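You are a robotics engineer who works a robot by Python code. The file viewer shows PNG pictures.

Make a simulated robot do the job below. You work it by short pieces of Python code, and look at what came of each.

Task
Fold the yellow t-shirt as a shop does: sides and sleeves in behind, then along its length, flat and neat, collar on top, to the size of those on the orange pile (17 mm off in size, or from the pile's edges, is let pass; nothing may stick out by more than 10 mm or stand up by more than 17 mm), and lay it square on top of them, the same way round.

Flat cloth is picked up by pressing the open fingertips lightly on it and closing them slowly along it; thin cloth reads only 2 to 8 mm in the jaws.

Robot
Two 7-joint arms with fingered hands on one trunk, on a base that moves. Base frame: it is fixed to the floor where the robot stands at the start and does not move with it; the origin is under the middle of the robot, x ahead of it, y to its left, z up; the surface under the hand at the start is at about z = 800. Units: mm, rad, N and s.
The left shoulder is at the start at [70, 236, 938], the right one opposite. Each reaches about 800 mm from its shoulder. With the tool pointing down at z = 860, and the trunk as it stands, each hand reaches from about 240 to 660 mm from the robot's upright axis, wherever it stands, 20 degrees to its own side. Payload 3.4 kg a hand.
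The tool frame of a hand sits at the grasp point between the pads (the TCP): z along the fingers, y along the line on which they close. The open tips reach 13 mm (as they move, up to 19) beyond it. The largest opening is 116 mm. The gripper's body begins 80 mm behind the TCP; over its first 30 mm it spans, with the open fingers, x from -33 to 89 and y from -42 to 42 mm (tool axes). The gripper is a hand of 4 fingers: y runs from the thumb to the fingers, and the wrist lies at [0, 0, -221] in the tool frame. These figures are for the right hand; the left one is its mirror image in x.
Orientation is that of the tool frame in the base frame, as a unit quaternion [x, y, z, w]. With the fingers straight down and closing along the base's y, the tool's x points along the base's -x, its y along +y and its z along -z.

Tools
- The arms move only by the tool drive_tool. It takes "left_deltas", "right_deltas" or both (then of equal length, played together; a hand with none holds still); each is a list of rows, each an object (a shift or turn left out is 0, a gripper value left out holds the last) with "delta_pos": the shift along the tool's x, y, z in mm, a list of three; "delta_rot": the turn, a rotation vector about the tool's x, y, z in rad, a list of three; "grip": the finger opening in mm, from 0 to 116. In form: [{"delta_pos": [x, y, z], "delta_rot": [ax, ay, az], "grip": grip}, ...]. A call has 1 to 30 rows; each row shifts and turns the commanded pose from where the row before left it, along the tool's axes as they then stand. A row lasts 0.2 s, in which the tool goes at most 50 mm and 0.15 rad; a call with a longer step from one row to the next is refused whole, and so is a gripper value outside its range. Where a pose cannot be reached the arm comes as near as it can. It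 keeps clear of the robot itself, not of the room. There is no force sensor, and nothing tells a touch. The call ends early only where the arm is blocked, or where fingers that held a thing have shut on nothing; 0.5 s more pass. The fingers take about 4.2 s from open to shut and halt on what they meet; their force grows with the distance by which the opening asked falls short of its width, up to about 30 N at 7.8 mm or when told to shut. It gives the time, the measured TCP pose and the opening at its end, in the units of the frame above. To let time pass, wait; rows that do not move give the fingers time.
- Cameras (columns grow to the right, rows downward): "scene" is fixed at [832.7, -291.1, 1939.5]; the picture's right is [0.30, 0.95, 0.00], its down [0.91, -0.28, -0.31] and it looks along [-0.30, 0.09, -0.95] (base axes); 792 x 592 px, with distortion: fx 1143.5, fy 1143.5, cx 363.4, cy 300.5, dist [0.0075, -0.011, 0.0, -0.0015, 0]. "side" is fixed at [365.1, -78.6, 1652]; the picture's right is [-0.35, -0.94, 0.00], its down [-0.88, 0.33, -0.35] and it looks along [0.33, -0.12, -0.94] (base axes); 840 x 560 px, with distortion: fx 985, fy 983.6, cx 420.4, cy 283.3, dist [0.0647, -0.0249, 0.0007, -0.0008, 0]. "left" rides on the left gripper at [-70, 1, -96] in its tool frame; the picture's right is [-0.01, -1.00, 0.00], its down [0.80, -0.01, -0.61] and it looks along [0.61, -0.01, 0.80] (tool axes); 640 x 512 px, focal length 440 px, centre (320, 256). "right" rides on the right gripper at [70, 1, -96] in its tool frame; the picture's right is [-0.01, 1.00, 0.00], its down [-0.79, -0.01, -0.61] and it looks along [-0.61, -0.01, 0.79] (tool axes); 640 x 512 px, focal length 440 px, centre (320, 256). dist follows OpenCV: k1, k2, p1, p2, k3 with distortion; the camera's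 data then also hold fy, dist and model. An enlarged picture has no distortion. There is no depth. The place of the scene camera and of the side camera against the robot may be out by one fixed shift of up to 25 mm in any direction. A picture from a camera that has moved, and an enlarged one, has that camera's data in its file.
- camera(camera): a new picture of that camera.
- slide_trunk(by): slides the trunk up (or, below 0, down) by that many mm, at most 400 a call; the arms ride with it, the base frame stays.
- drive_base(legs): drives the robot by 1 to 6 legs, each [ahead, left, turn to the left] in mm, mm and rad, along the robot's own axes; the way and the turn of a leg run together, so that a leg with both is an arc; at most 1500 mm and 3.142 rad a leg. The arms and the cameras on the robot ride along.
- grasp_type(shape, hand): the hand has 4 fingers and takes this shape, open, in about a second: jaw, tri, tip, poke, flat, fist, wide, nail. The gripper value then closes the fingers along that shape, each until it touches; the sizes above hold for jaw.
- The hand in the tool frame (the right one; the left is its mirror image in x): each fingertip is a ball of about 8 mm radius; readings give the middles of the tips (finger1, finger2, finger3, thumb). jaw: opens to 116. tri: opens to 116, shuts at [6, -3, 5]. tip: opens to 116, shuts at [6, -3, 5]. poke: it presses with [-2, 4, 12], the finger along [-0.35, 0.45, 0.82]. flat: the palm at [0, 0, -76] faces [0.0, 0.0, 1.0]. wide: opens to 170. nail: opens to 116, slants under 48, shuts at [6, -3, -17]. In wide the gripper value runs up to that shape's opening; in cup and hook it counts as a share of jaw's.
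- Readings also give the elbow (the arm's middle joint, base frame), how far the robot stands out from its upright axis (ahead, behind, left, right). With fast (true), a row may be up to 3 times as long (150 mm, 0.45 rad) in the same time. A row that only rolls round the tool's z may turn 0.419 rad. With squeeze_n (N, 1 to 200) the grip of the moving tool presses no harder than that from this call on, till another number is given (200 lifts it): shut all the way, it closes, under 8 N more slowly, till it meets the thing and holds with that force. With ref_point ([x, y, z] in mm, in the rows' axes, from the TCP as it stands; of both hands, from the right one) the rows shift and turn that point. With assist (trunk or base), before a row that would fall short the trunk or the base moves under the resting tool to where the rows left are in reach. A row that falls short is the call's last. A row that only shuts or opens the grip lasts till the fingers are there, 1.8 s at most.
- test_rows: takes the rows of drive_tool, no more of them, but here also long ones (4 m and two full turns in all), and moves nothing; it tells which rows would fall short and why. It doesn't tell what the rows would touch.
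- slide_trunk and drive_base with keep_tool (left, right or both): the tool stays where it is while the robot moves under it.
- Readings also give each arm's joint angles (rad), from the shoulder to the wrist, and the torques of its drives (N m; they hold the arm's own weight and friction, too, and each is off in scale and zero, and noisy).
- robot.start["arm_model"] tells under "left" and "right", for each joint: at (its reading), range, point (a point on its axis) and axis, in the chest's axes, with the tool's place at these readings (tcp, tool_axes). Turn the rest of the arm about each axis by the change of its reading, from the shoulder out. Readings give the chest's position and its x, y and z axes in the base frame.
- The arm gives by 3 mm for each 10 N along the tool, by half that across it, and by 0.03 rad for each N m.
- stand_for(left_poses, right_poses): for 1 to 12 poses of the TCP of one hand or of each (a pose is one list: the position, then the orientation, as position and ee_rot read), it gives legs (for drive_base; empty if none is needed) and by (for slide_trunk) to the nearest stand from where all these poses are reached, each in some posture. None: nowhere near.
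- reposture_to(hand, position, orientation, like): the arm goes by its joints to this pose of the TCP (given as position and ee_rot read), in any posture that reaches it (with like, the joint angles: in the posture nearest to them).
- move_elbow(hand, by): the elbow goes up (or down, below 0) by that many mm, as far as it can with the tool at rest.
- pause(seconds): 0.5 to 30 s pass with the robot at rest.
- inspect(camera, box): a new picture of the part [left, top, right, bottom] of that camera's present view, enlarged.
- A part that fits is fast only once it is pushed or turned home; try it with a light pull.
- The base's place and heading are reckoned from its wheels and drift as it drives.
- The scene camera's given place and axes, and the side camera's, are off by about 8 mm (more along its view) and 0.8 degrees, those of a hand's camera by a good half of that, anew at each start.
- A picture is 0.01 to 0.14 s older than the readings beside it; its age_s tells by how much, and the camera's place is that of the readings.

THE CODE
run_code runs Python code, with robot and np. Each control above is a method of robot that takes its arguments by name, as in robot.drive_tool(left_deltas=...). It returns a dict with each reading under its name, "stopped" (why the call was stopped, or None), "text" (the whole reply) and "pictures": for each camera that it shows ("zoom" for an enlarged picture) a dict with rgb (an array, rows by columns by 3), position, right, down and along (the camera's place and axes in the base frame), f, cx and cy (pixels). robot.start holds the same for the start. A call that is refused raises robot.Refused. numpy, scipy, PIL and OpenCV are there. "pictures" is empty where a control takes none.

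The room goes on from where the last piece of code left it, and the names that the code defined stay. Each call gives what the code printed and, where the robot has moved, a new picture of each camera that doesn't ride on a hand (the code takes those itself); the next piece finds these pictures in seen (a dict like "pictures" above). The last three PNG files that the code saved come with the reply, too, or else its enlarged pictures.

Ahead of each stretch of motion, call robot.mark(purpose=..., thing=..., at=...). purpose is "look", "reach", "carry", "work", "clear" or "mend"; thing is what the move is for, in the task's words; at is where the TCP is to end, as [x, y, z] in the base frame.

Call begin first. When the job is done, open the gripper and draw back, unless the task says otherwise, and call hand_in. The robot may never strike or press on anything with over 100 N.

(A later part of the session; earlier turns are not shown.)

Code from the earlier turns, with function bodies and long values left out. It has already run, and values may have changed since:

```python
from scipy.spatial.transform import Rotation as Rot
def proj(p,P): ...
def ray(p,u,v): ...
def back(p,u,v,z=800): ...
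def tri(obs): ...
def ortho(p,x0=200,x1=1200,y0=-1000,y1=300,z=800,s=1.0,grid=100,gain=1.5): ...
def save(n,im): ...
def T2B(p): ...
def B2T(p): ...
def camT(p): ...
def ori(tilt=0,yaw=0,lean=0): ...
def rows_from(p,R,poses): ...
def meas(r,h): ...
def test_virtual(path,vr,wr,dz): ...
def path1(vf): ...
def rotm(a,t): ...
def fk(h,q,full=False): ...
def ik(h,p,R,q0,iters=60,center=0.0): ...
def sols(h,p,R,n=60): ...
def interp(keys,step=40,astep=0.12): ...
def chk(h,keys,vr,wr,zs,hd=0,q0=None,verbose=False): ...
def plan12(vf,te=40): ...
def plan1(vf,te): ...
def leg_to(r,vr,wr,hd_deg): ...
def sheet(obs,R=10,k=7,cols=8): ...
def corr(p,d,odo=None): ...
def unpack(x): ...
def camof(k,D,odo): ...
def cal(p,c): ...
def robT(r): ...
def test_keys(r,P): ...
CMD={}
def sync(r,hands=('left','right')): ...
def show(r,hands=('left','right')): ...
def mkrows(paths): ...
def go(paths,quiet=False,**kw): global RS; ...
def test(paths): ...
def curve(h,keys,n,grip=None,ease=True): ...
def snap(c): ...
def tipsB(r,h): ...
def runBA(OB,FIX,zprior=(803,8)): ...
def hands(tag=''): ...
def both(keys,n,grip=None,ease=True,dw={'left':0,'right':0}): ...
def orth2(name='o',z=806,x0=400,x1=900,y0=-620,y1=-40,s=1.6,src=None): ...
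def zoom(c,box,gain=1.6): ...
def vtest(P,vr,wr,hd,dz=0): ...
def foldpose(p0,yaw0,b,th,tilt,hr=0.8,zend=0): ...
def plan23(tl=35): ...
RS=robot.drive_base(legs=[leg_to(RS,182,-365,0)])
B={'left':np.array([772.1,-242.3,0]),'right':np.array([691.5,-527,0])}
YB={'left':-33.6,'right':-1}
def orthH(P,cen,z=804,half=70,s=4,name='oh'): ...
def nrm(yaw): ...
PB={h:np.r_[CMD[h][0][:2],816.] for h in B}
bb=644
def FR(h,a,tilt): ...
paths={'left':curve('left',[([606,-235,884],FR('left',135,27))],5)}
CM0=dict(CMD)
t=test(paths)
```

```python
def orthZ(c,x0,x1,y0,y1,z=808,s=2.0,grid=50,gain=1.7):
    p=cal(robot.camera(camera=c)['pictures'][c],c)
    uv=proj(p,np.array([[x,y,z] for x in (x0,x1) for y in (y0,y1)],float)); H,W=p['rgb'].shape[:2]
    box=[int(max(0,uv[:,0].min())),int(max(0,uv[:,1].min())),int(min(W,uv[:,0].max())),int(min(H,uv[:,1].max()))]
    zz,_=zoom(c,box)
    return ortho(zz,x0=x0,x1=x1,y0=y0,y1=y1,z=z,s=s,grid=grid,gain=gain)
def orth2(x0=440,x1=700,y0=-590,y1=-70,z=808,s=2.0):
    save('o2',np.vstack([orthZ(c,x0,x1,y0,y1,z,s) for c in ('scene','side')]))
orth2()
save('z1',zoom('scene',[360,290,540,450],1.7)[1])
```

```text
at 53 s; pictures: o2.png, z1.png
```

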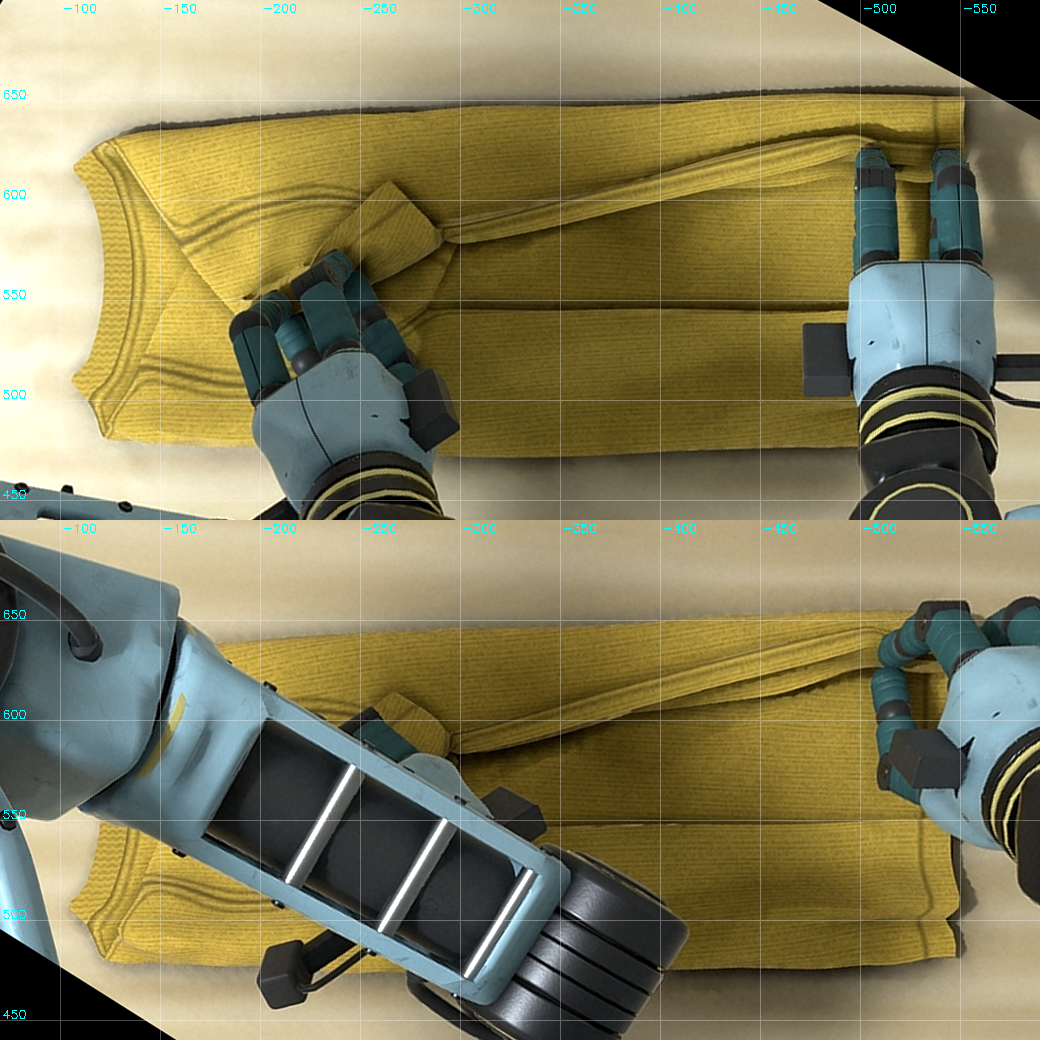

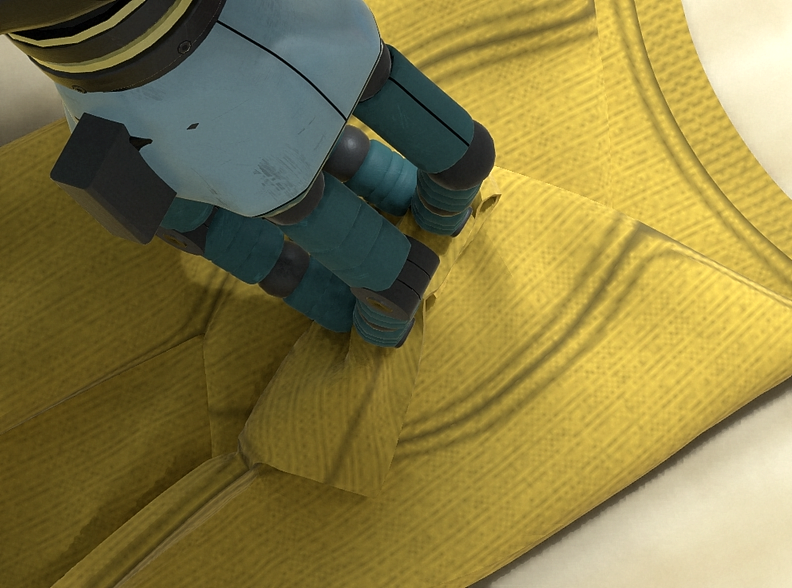

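```python
robot.mark(purpose='mend',thing='yellow t-shirt, second fold too narrow at the shoulder',at=T2B([600,-233,870]).tolist())
paths={'left':curve('left',[([585,-233,880],FR('left',140,30)),([635,-235,908],FR('left',100,22)),([686,-235,902],FR('left',70,15))],11)}
t=test(paths); print(t)
if 'every row' in t: go(paths)
P3=hands(); orth2()
```

```text
every row is in reach
left t 55.5 pos [ 687.1 -235.   901.5] err [ 1.1  0.  -0.5] rot [ 0.002 -0.005  0.003] gap 0.0
    tips [[-18.7, 7.5, 5.2], [19.0, 6.7, 3.6], [18.9, -7.4, 4.3], [-17.9, -8.1, 5.2]] q [1.84, 0.35, -2.1, 1.78, -1.85, 1.44, 1.18] tq [13.39, 0.15, 5.63, -1.52, -0.74, 0.36, 0.01]
at 56 s; pictures: scene, side, hands.png, o2.png
```

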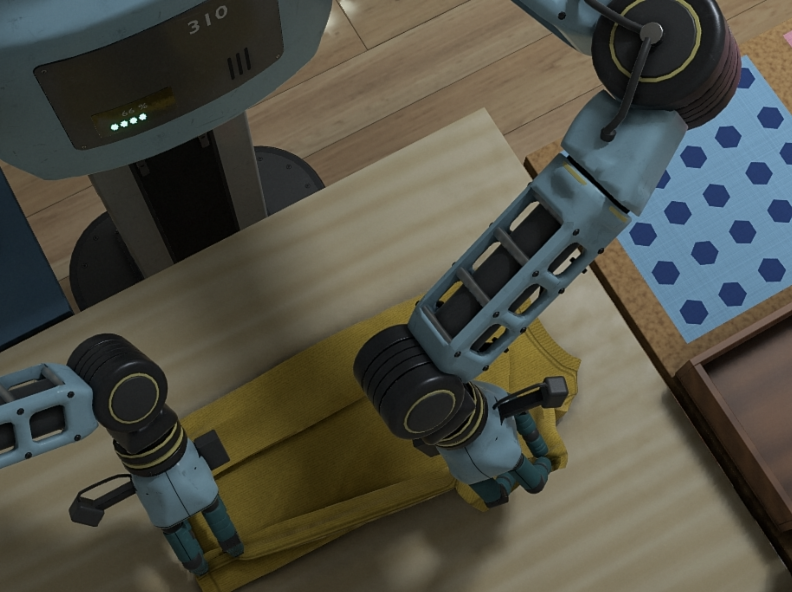

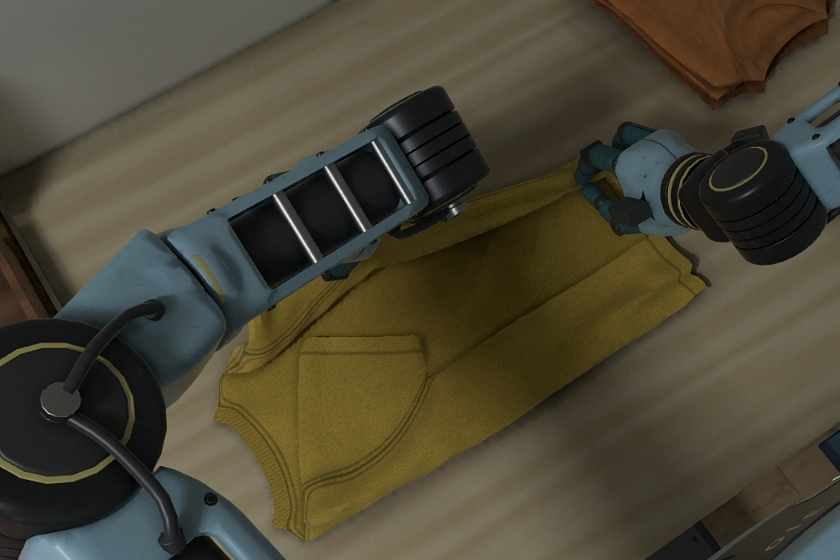

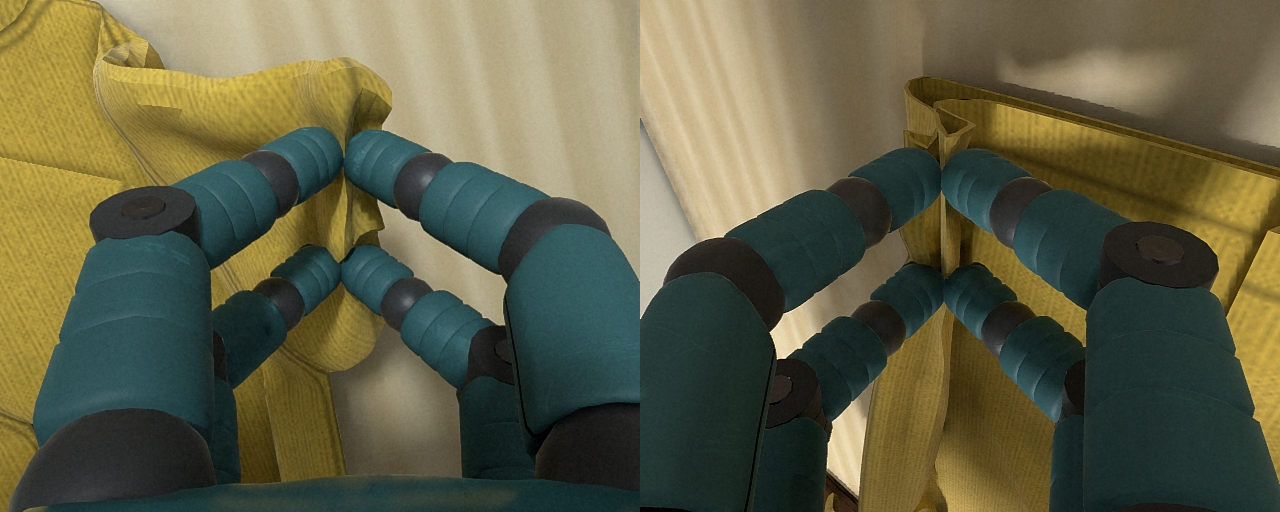

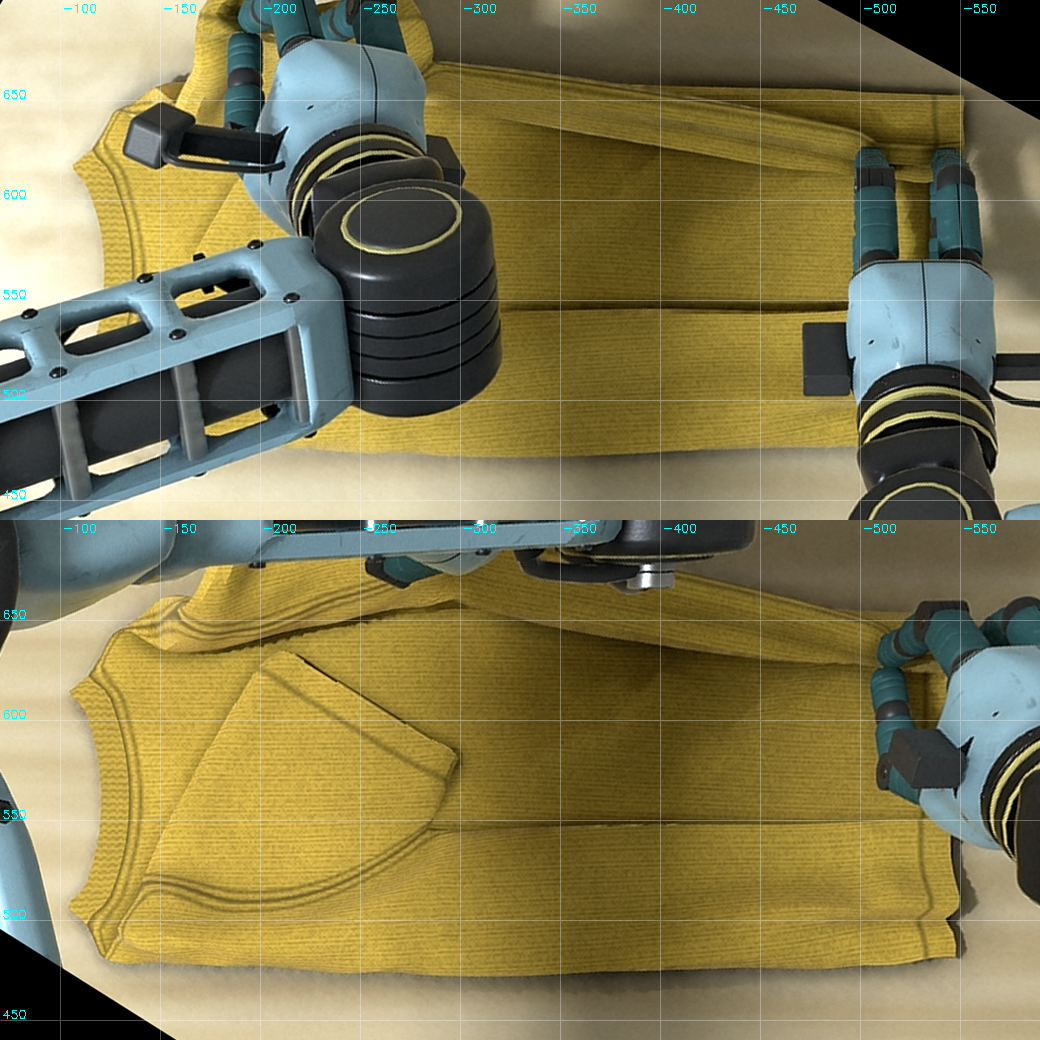

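```python
robot.mark(purpose='work',thing='yellow t-shirt, lay the second sleeve on the back',at=T2B([562,-232,838]).tolist())
paths={'left':curve('left',[([650,-235,902],FR('left',90,20)),([618,-234,884],FR('left',112,27)),([590,-233,861],FR('left',132,33)),([566,-232,840],FR('left',148,37))],13)}
t=test(paths); print(t)
if 'every row' in t: go(paths)
P3=hands(); orth2()
```

```text
every row is in reach
left t 58.6 pos [ 567.1 -232.6  840. ] err [ 1.1 -0.6  0. ] rot [ 0.004 -0.001 -0.001] gap 0.0
    tips [[-18.7, 7.5, 5.2], [19.0, 6.7, 3.6], [18.9, -7.4, 4.3], [-16.6, -8.0, 5.1]] q [1.68, 0.24, -2.19, 2.1, -2.06, 1.65, 2.38] tq [10.65, 0.29, 3.87, 0.56, -0.36, 0.56, 0.05]
at 59 s; pictures: scene, side, hands.png, o2.png
```

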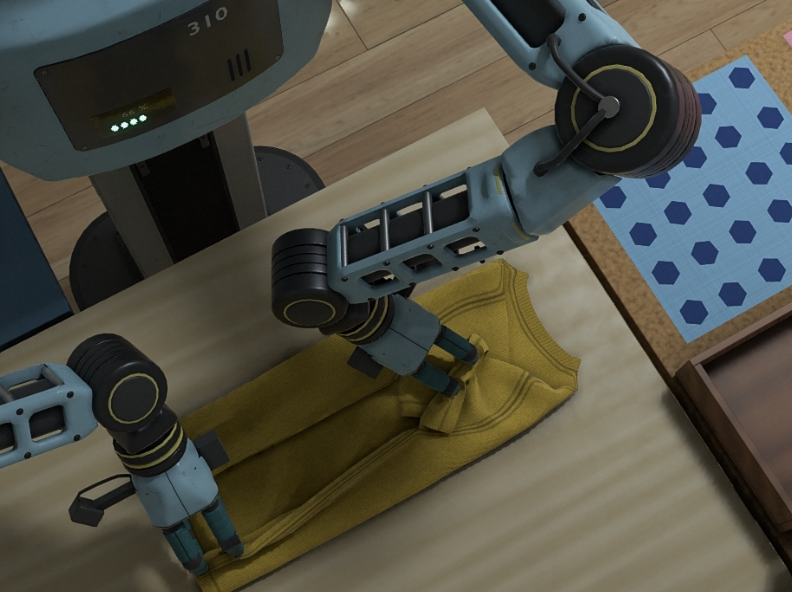

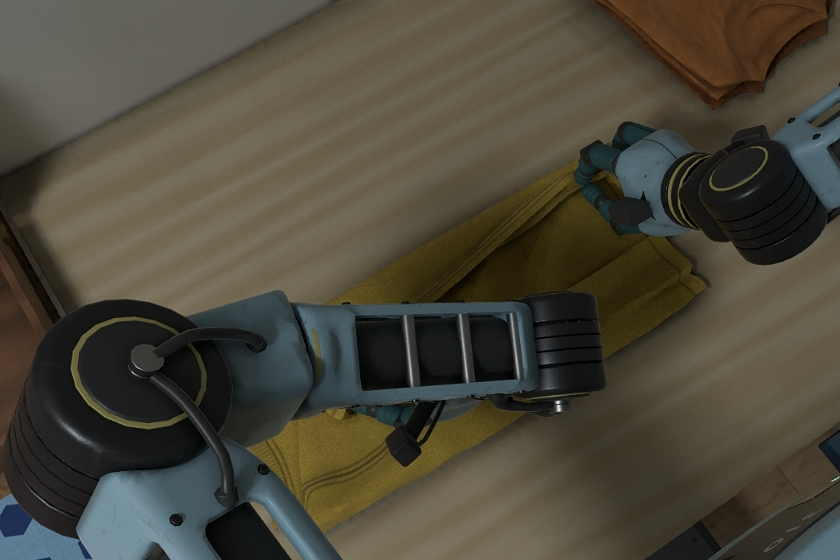

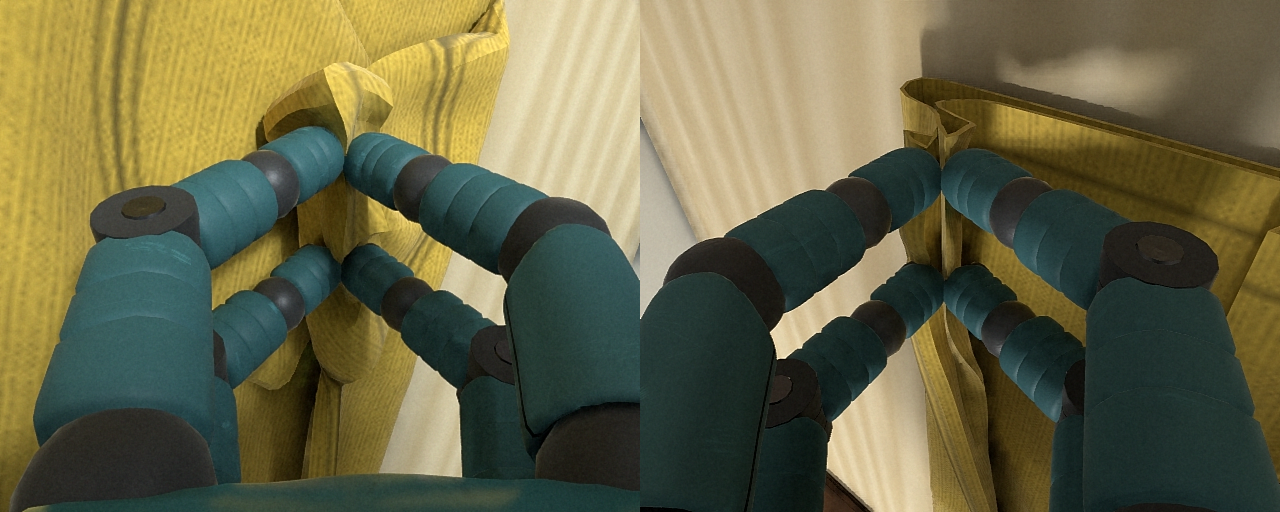

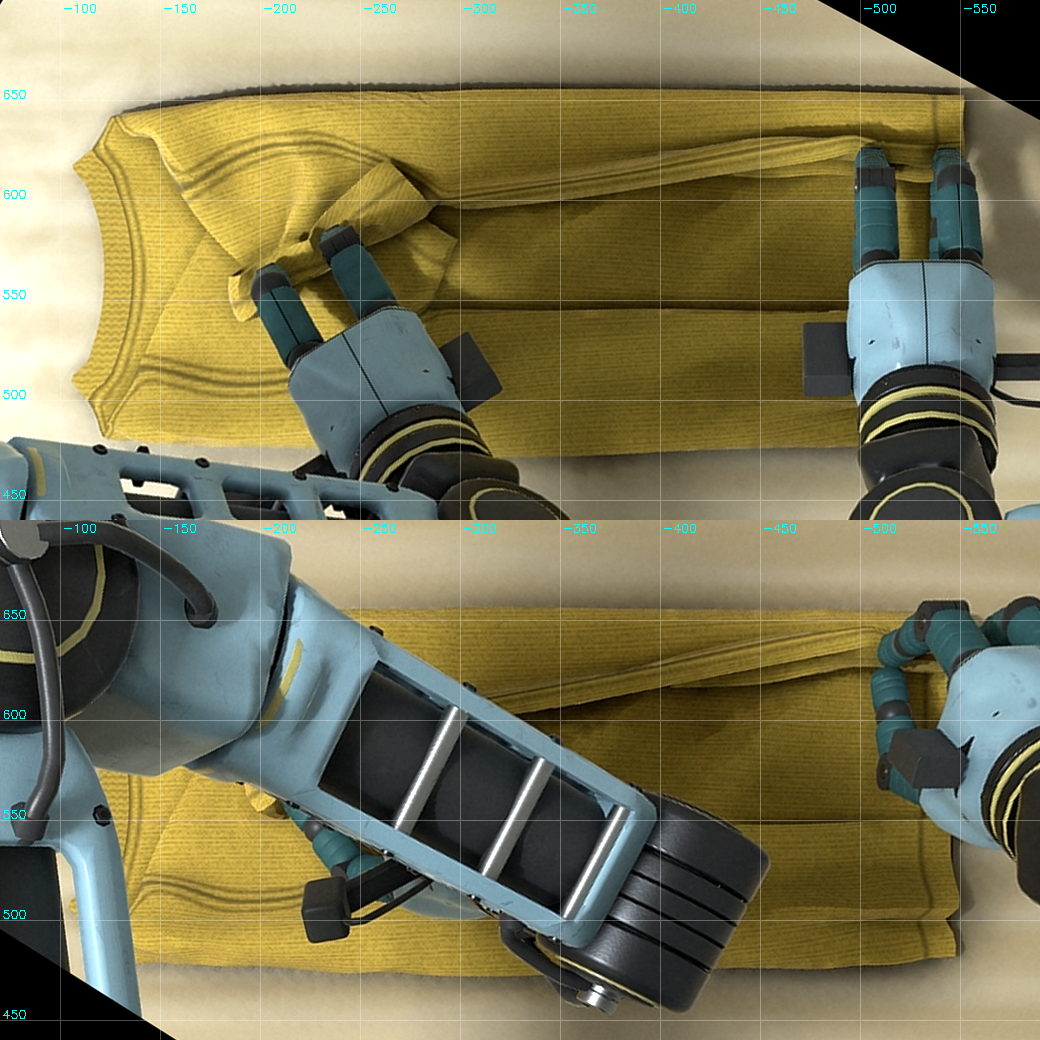

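```python
robot.mark(purpose='clear',thing='yellow t-shirt, let go of the second fold',at=T2B([535,-243,858]).tolist())
paths={}
pl,Rl=CMD['left']; pr,Rr=CMD['right']
paths['left']=[(pl+[-4,-1,0],Rl),(pl+[-8,-2,1],Rl),(pl+[-9,-2,1],Rl)]+[(pl+[dv,dw,dz],Rl,22) for dv,dw,dz in ((-9,-2,1),(-10,-3,2),(-12,-4,3),(-15,-5,4),(-20,-8,6),(-26,-11,10),(-31,-13,15))]
paths['right']=[(pr+[-2,0,0],Rr),(pr+[-4,0,-1],Rr),(pr+[-5,0,-1],Rr)]+[(pr+[dv,0,dz],Rr,22) for dv,dz in ((-5,-1),(-6,-1),(-9,-1),(-14,0),(-21,1),(-29,4),(-35,9))]
t=test(paths); print(t)
if 'every row' in t: go(paths)
P3=hands(); orth2()
```

```text
every row is in reach
left t 61.9 pos [ 535.7 -245.1  854.8] err [ 0.7 -0.1 -0.2] rot [ 0.003 -0.001  0.002] gap 23.0
    tips [[-18.9, 18.6, 5.0], [18.7, 18.7, 5.4], [19.0, -18.5, 5.2], [-19.0, -19.6, 3.7]] q [1.67, 0.2, -2.14, 2.17, -2.0, 1.74, 2.47] tq [10.93, -0.61, 4.86, 0.43, -0.2, 0.63, 0.0]
right t 61.9 pos [ 580.8 -521.5  851.6] err [ 1.8 -1.2 -0.4] rot [-0.002  0.003  0.001] gap 23.0
    tips [[18.2, 19.2, 4.4], [-18.8, 19.6, 5.2], [-19.0, -20.2, 4.8], [18.2, -19.6, 4.3]] q [1.58, 0.9, -2.18, 2.46, -2.74, 1.33, 1.86] tq [7.96, 0.21, 4.68, 1.84, -0.5, 0.11, -0.01]
at 62 s; pictures: scene, side, hands.png, o2.png
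```

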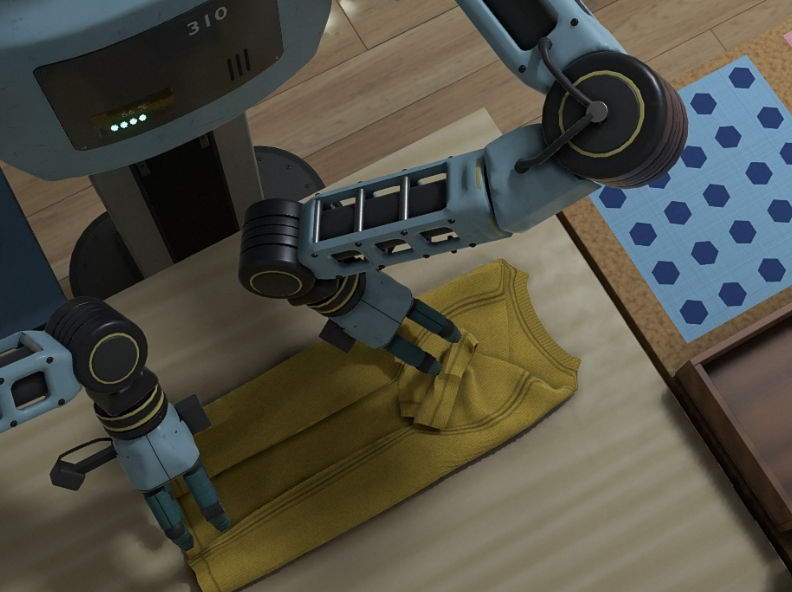

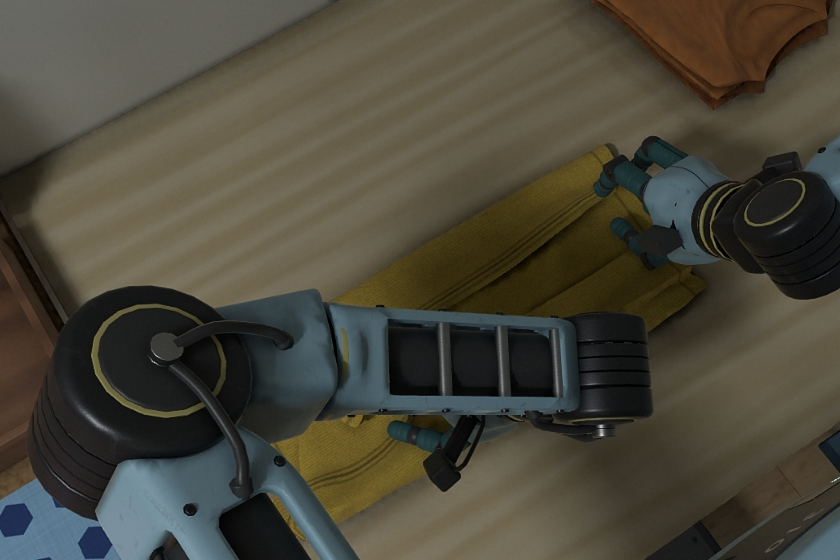

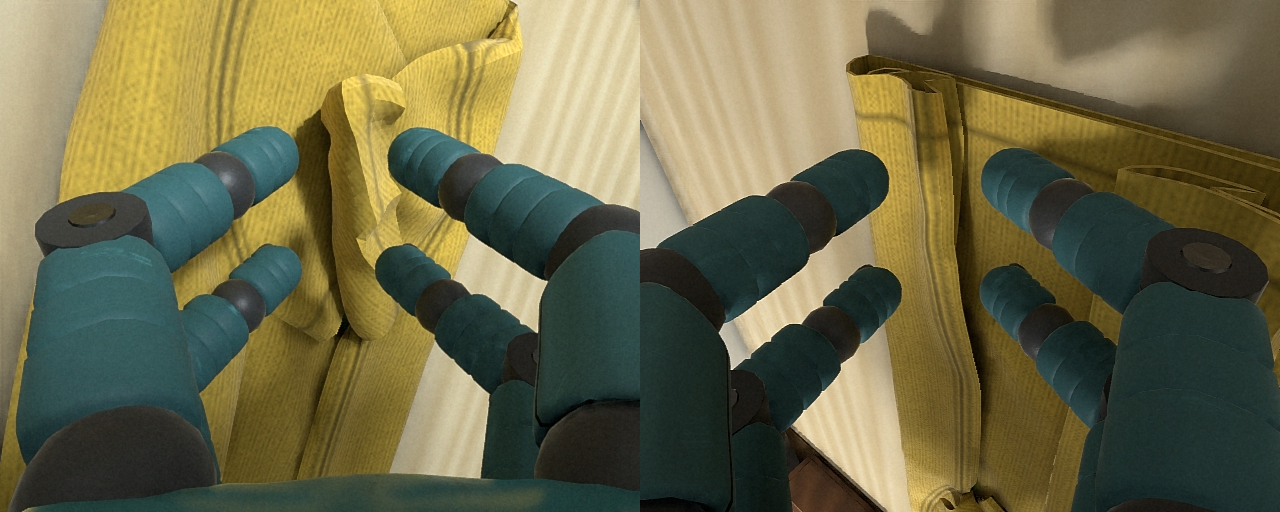

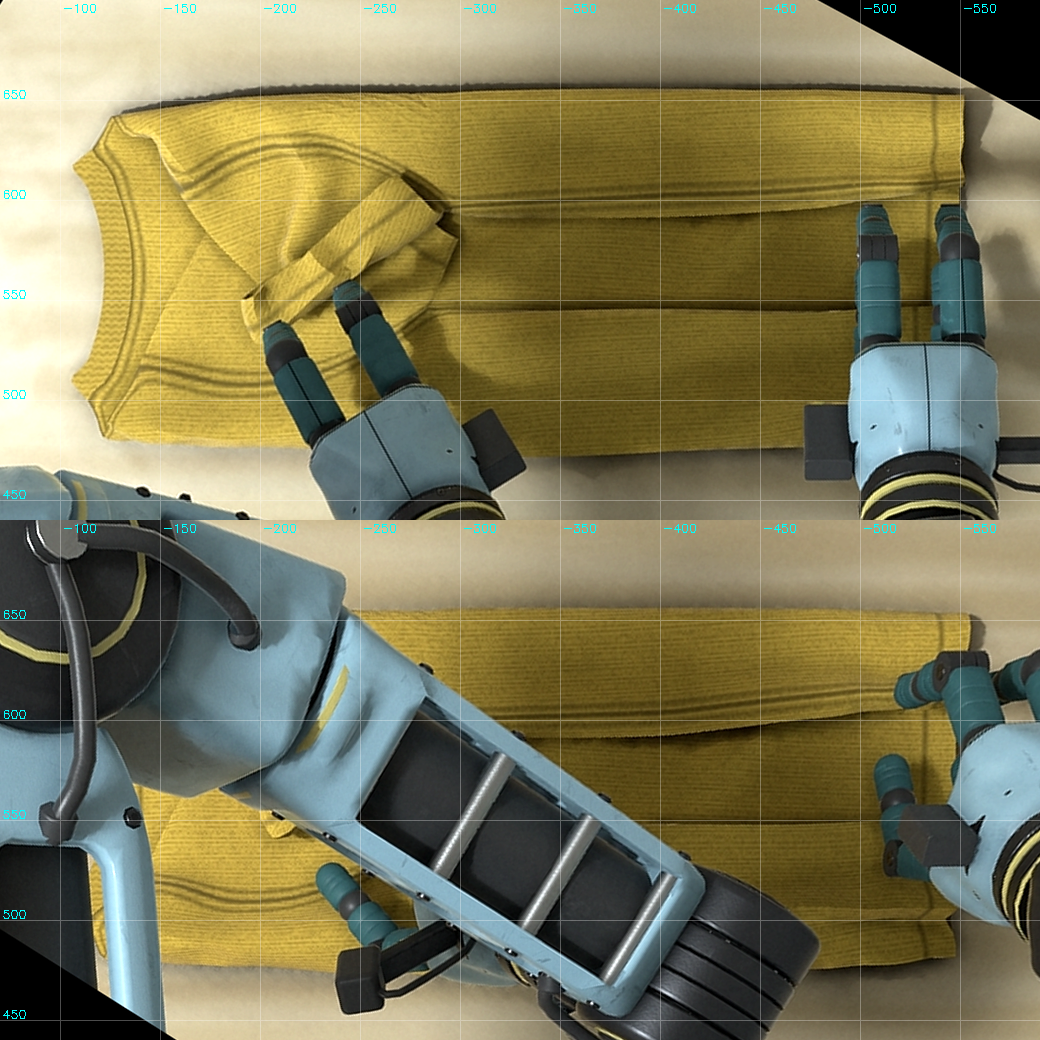

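```python
za,ia=zoom('scene',[380,310,520,450],1.7); zl,il=zoom('left',[250,40,500,350],1.2); zr,ir=zoom('right',[190,40,350,168],1.4)
save('za',ia);save('zl',il);save('zr',ir)
```

```text
at 62 s; pictures: za.png, zl.png, zr.png
```

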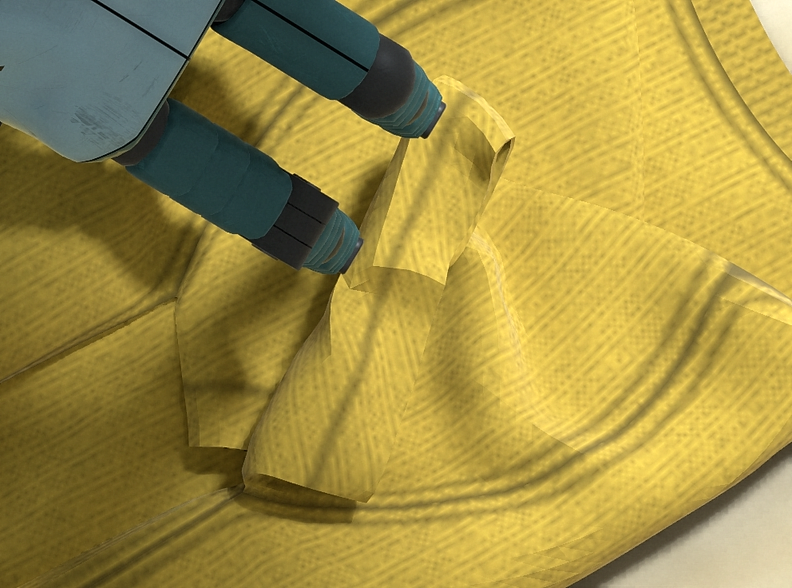

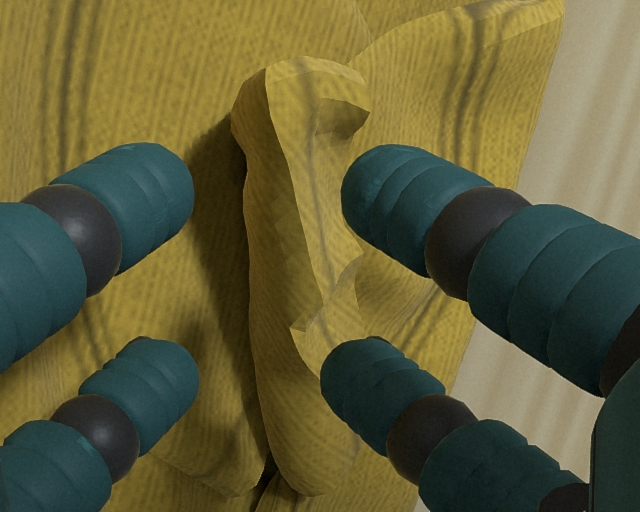

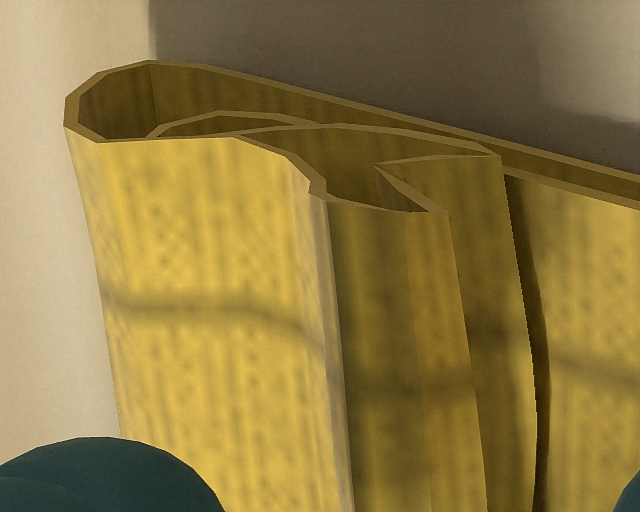

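```python
print('top corner',tri([(za,514,140),(zl,369,112)]))
print('kink',tri([(za,350,287),(zl,291,328)]))
print('kink2',tri([(za,372,267),(zl,323,301)]))
print('armhole top',tri([(za,728,260),(zl,458,12)]))
print('free edge mid',tri([(za,445,284),(zl,363,254)]))
for uv in [(368,500),(245,470),(440,78),(470,232),(520,380)]: print(uv,back(za,*uv,z=825).round(0))
```

```text
top corner (array([ 558.58 , -201.863,  842.994]), [2.9244791727988417, 2.9244791727988155])
kink (array([ 568.28 , -249.112,  828.106]), [0.5031321317062528, 0.5031321317062409])
kink2 (array([ 567.98 , -242.351,  835.237]), [0.5177382761249404, 0.5177382761250525])
armhole top (array([ 604.506, -163.487,  817.252]), [1.263370847604653, 1.2633708476046663])
free edge mid (array([ 579.294, -229.338,  832.384]), [0.3495466655152086, 0.3495466655152231])
(368, 500) [ 615. -270.  825.]
(245, 470) [ 595. -292.  825.]
(440, 78) [ 533. -203.  825.]
(470, 232) [ 570. -216.  825.]
(520, 380) [ 607. -223.  825.]
at 62 s; pictures: none, as the robot has not moved
```

```python
robot.mark(purpose='mend',thing='yellow t-shirt, brush out the rolled cuff',at=T2B([517,-286,840]).tolist())
n2=nrm(36); c0=np.array([574,-244.8,0])
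ps=curve('left',[([556,-246,868],ori(14,33)),(c0+[0,0,858],ori(-6,36)),(c0+[0,0,840],ori(-8,36))],10,50)
ps+=[(c0-n2*d+[0,0,z],ori(-8,36),50) for d,z in ((3,839.5),(10,839.5),(19,839.5),(28,839.5),(37,839),(46,838.5),(55,838),(63,838.5),(70,843),(75,852),(77,862))]
paths={'left':ps}
t=test(paths); print(t)
if 'every row' in t: go(paths)
P3=hands(); orth2()
```

```text
every row is in reach
left t 66.5 pos [ 512.2 -289.9  861.6] err [ 0.5  0.2 -0.4] rot [ 0.    -0.004  0.003] gap 50.4
    tips [[-19.2, 32.6, 5.0], [18.8, 33.0, 5.3], [19.0, -32.7, 4.6], [-20.0, -32.3, 4.7]] q [1.62, 0.66, -1.91, 2.14, -1.59, 1.22, 2.09] tq [11.41, -0.98, 5.91, 0.41, 0.14, 0.12, -0.05]
at 66 s; pictures: scene, side, hands.png, o2.png
```

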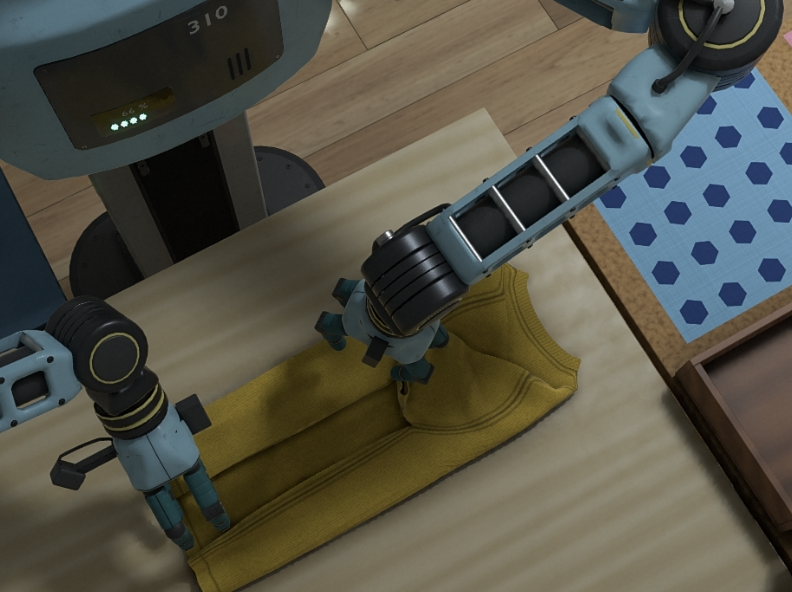

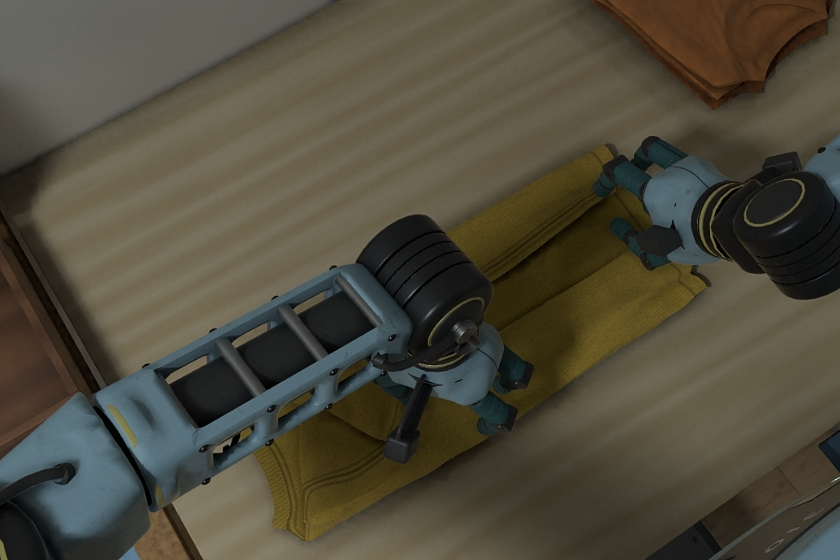

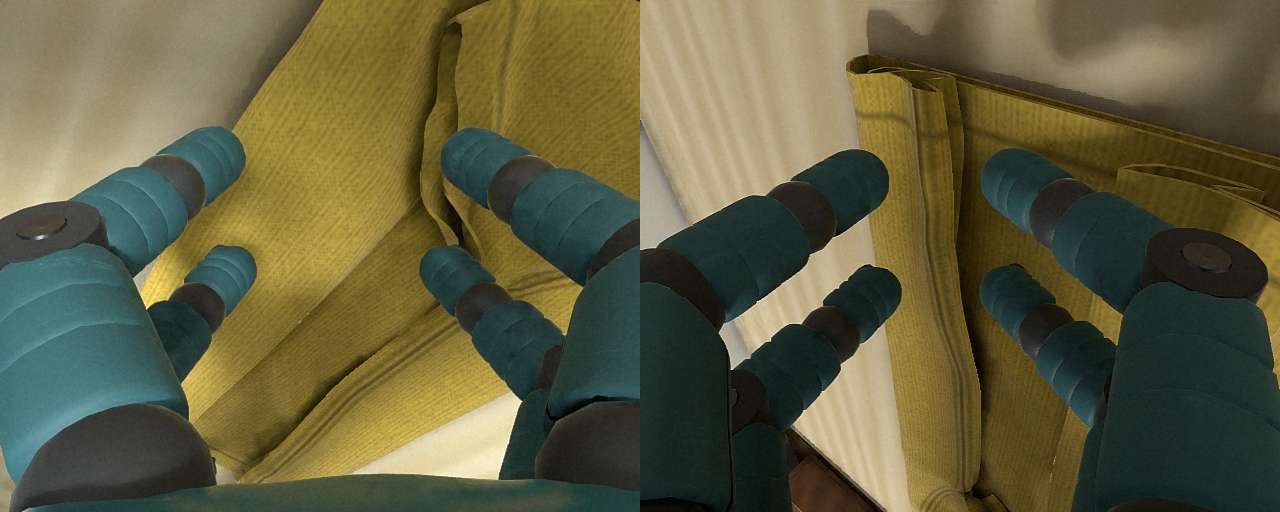

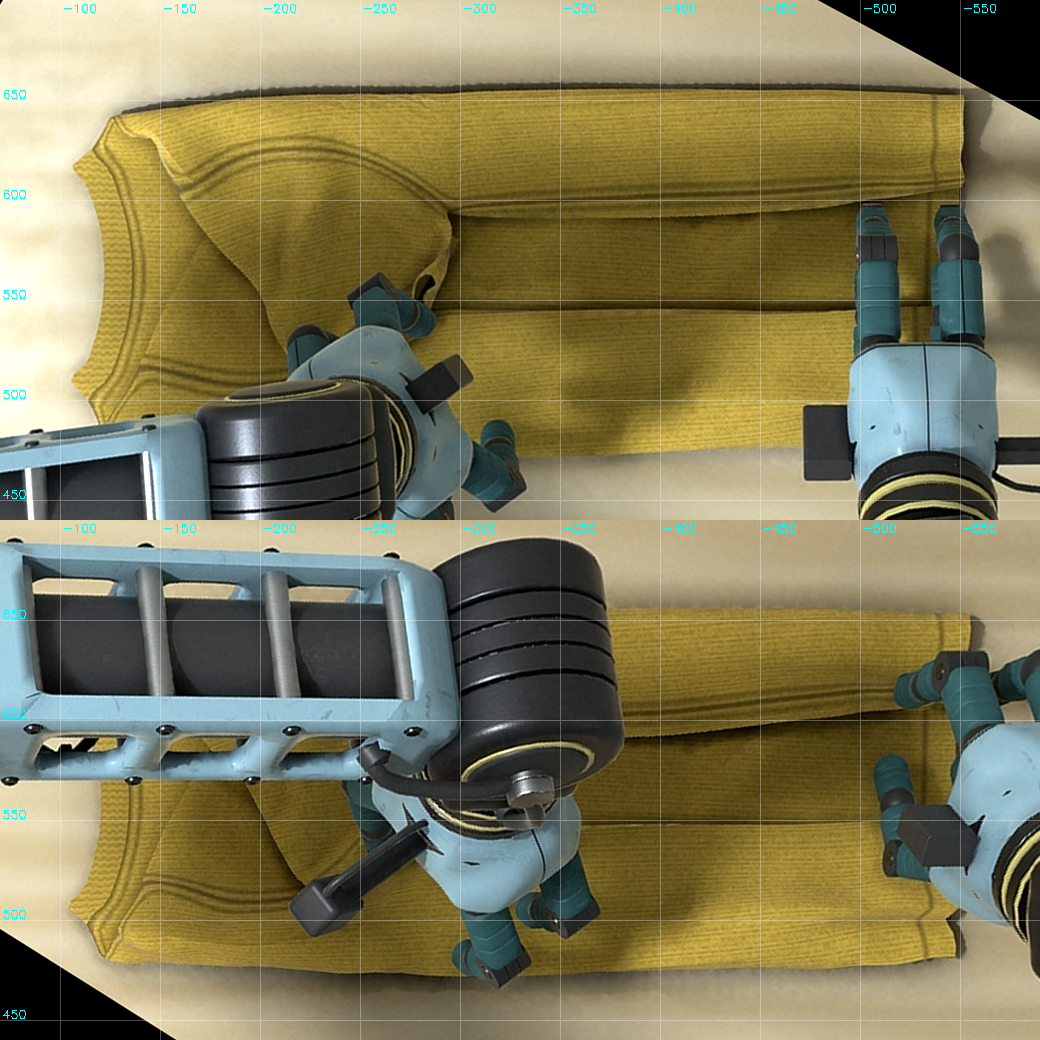

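```python
def plan3(shift,te=-20,zc=930):
    P={}
    for h,v in (('left',502),('right',627)):
        w0=-520
        P[h]=[([v,w0,870],ori(0,90)),([v,w0,818],ori(0,90)),([v,w0+40,880],ori(0,90)),([v,w0+100,zc],ori(0,90)),([v,-200-shift,zc],ori(te/2,90)),([v,-150-shift,870],ori(te,90)),([v,-90-shift,850],ori(0,90)),([v,-345-shift,870],ori(15,90)),([v,-345-shift,820],ori(15,90))]
    return P
print(robT(RS))
v0,w0,_,_=robT(RS)
for sh,te,dz,hd in [(170,-20,0,0),(170,-20,50,0),(170,0,50,0),(170,-20,90,0),(200,-20,50,0),(170,0,0,0)]:
    print(sh,te,dz,hd); print(vtest(plan3(sh,te),v0,w0,hd,dz))
```

```text
(np.float64(183.18517838418538), np.float64(-368.58465841696966), 1166.8, np.float64(0.018592595312697795))
170 -20 0 0
   left hand would fall short: row 4, 5, 8, 9 (row 4: joint 6, 7 at its end (1 is at the shoulder); short by 79.0 mm and 0.0 rad; no clear posture reaches the last pose from here; it does with the base -71.0 mm ahead and -71.0 to the
170 -20 50 0
   left hand would fall short: row 4, 8, 9 (row 4: joint 6, 7 at its end (1 is at the shoulder); short by 21.0 mm and 0.0 rad; no clear posture reaches the last pose from here; it does with the base -71.0 mm ahead and -71.0 to the le
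170 0 50 0
   left hand would fall short: row 4, 5, 8, 9 (row 4: joint 6, 7 at its end (1 is at the shoulder); short by 21.0 mm and 0.0 rad; no clear posture reaches the last pose from here; it does with the base -71.0 mm ahead and -71.0 to the
170 -20 90 0
   left hand would fall short: row 8, 9 (row 8: the arm would meet the robot's body; short by 37.0 mm and 0.035 rad; no clear posture reaches the last pose from here; it does with the base -71.0 mm ahead and -71.0 to the left and the
200 -20 50 0
   left hand would fall short: row 4, 8, 9 (row 4: joint 6, 7 at its end (1 is at the shoulder); short by 21.0 mm and 0.0 rad; no clear posture reaches the last pose from here; it does with the base -71.0 mm ahead and -71.0 to the le
170 0 0 0
   left hand would fall short: row 4, 5, 6, 8, 9 (row 4: joint 6, 7 at its end (1 is at the shoulder); short by 79.0 mm and 0.0 rad; no clear posture reaches the last pose from here; it does with the base -71.0 mm ahead and -71.0 to
at 66 s; pictures: scene, side
```

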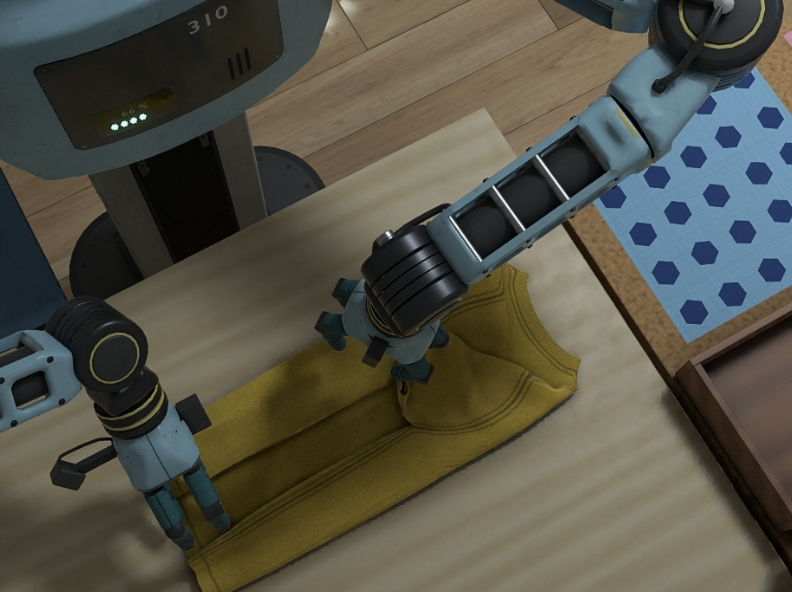

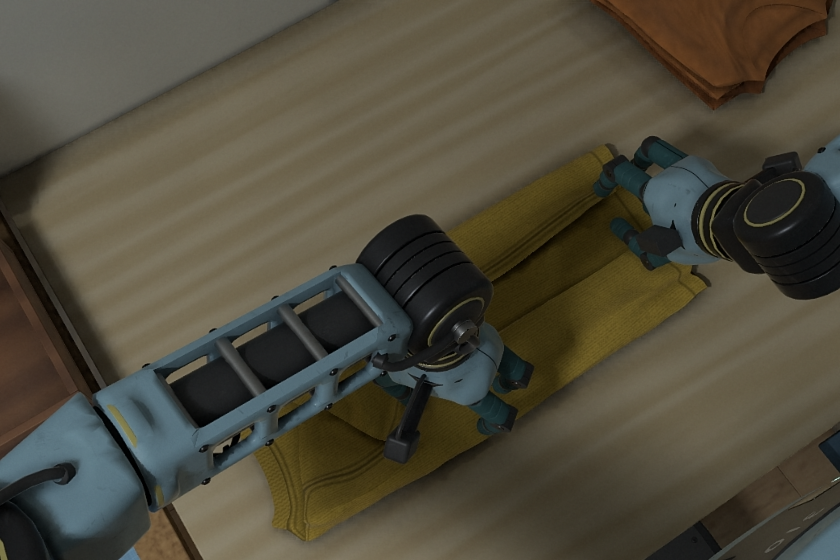

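```python
PA=13.2; pa=nrm(PA); pl_=nrm(PA+90); PF=np.array([840,-708.5,0])   # pile axis, left, far edge middle
def planlay(t0=25,t1=5,away=True):
    P={}
    for h,s in (('left',62),('right',-62)):
        if away: K=[(-225,1085,t0),(-120,975,(t0+t1)/2),(-10,865,t1)]
        else: K=[(0,1085,40),(-110,975,35),(-205,865,30)]
        P[h]=[(PF+pa*d+pl_*s+[0,0,z],ori(t,PA)) for d,z,t in K]
    return P
def col_clear(vr,wr,hd):
    Rz=Rot.from_euler('z',hd,degrees=True).as_matrix()[:2,:2]
    C=np.array([[-90,110],[-90,-110],[-240,110],[-240,-110]])@Rz.T+[vr,wr]
    return round(319-C[:,0].max()),round(C[:,1].min()+544)
def chk2(h,keys,vr,wr,zs,hd):
    q=np.array([1.69,0.39,-2.21,1.06,-1.15,1.12,0.54]); Rb=Rot.from_euler('z',hd,degrees=True).as_matrix(); ew=0; el=[]
    for i,(p,R) in enumerate(interp(keys)):
        for k in range(3 if i==0 else 1): q,e,an=ik(h,Rb.T@(np.array(p)-[vr,wr,zs]),Rb.T@R,q,40,0.05)
        ew=max(ew,e+an*300); el.append(Rb@fk(h,q,True)[2][3]+[vr,wr,zs])
    return round(ew),round(np.array(el)[:,1].min())
P=planlay()
for vr,wr,hd in [(350,-430,-18),(340,-410,-22),(320,-400,-25),(330,-380,-30),(340,-420,-12),(300,-420,-20)]:
  for zs2 in (1200,1260):
    print((vr,wr,hd,zs2),'col',col_clear(vr,wr,hd),[chk2(h,P[h],vr,wr,zs2,hd) for h in P]); print(vtest(P,vr,wr,hd,zs2-1167))
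```

```text
(350, -430, -18, 1200) col (21, 37) [(88, -416), (0, -949)]
   left hand would fall short: row 1, 2 (row 1: the arm would meet the other arm; short by 112.0 mm and 0.209 rad; another posture of the arm reaches the last pose; with assist the robot looks for a place from which the rows are in r
   right hand would fall short: row 1, 2 (row 1: joint 4 at its end (1 is at the shoulder); short by 212.0 mm and 0.524 rad; another posture of the arm reaches the last pose; with assist the robot looks for a place from which the row
(350, -430, -18, 1260) col (21, 37) [(92, -419), (0, -949)]
   left hand would fall short: row 1, 2 (row 1: the arm would meet the other arm; short by 90.0 mm and 0.192 rad; another posture of the arm reaches the last pose; with assist the robot looks for a place from which the rows are in re
   right hand would fall short: row 1 (row 1: joint 4 at its end (1 is at the shoulder); short by 161.0 mm and 0.489 rad; another posture of the arm reaches the last pose; with assist the robot looks for a place from which the rows a
(340, -410, -22, 1200) col (21, 66) [(75, -423), (0, -927)]
   left hand would fall short: row 1, 2 (row 1: the arm would meet the robot's body; short by 32.0 mm and 0.052 rad; another posture of the arm reaches the last pose; with assist the robot looks for a place from which the rows are in
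   right hand would fall short: row 1 (row 1: joint 4 at its end (1 is at the shoulder); short by 196.0 mm and 0.524 rad; another posture of the arm reaches the last pose; with assist the robot looks for a place from which the rows a
(340, -410, -22, 1260) col (21, 66) [(79, -424), (0, -928)]
   left hand would fall short: row 1 (row 1: the arm would meet the robot's body; short by 28.0 mm and 0.052 rad; another posture of the arm reaches the last pose; with assist the robot looks for a place from which the rows are in re
(320, -400, -25, 1200) col (34, 82) [(38, -427), (0, -914)]
   left hand would fall short: row 1 (row 1: the arm would meet the robot's body; short by 18.0 mm and 0.035 rad; another posture of the arm reaches the last pose; with assist the robot looks for a place from which the rows are in re
(320, -400, -25, 1260) col (34, 82) [(40, -429), (8, -916)]
   left hand would fall short: row 1 (row 1: the arm would meet the robot's body; short by 14.0 mm and 0.035 rad; another posture of the arm reaches the last pose; with assist the robot looks for a place from which the rows are in re
   right hand would fall short: row 3 (row 3: the arm is stretched; short by 6.0 mm and 0.0 rad; the last pose is in reach with the trunk moved by -50.0 mm; with assist the robot looks for a place from which the rows are in reach)
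(330, -380, -30, 1200) col (12, 114) [(28, -437), (11, -889)]
   left hand would fall short: row 1 (row 1: joint 2 at its end (1 is at the shoulder); short by 12.0 mm and 0.017 rad; another posture of the arm reaches the last pose; with assist the robot looks for a place from which the rows are
   right hand would fall short: row 3 (row 3: the arm is stretched; short by 8.0 mm and 0.017 rad; the last pose is in reach with the trunk moved by -50.0 mm; with assist the robot looks for a place from which the rows are in reach)
(330, -380, -30, 1260) col (12, 114) [(26, -440), (27, -891)]
   left hand would fall short: row 1 (row 1: joint 2 at its end (1 is at the shoulder); short by 10.0 mm and 0.017 rad; another posture of the arm reaches the last pose; with assist the robot looks for a place from which the rows are
   right hand would fall short: row 3 (row 3: the arm is stretched; short by 22.0 mm and 0.017 rad; the last pose is in reach with the trunk moved by -100.0 mm; with assist the robot looks for a place from which the rows are in reach
(340, -420, -12, 1200) col (44, 35) [(140, -376), (0, -939)]
   left hand would fall short: row 1, 2, 3 (row 1: the arm would meet the other arm; short by 153.0 mm and 0.262 rad; the last pose is in reach with the trunk moved by -100.0 mm; with assist the robot looks for a place from which the
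   right hand would fall short: row 1, 2 (row 1: joint 4 at its end (1 is at the shoulder); short by 243.0 mm and 0.436 rad; another posture of the arm reaches the last pose; with assist the robot looks for a place from which the row
(340, -420, -12, 1260) col (44, 35) [(182, -376), (0, -939)]
   left hand would fall short: row 1, 2, 3 (row 1: the arm would meet the other arm; short by 127.0 mm and 0.244 rad; the last pose is in reach with the trunk moved by -150.0 mm; with assist the robot looks for a place from which the
   right hand would fall short: row 1, 2 (row 1: joint 4 at its end (1 is at the shoulder); short by 200.0 mm and 0.419 rad; another posture of the arm reaches the last pose; with assist the robot looks for a place from which the row
(300, -420, -20, 1200) col (66, 51) [(41, -419), (0, -937)]
   left hand would fall short: row 1 (row 1: the arm would meet the robot's body; short by 19.0 mm and 0.035 rad; another posture of the arm reaches the last pose; with assist the robot looks for a place from which the rows are in re
(300, -420, -20, 1260) col (66, 51) [(43, -420), (1, -938)]
   left hand would fall short: row 1, 3 (row 1: the arm would meet the robot's body; short by 16.0 mm and 0.035 rad; the last pose is in reach with the trunk moved by -50.0 mm; with assist the robot looks for a place from which the r
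at 66 s; pictures: scene, side
```

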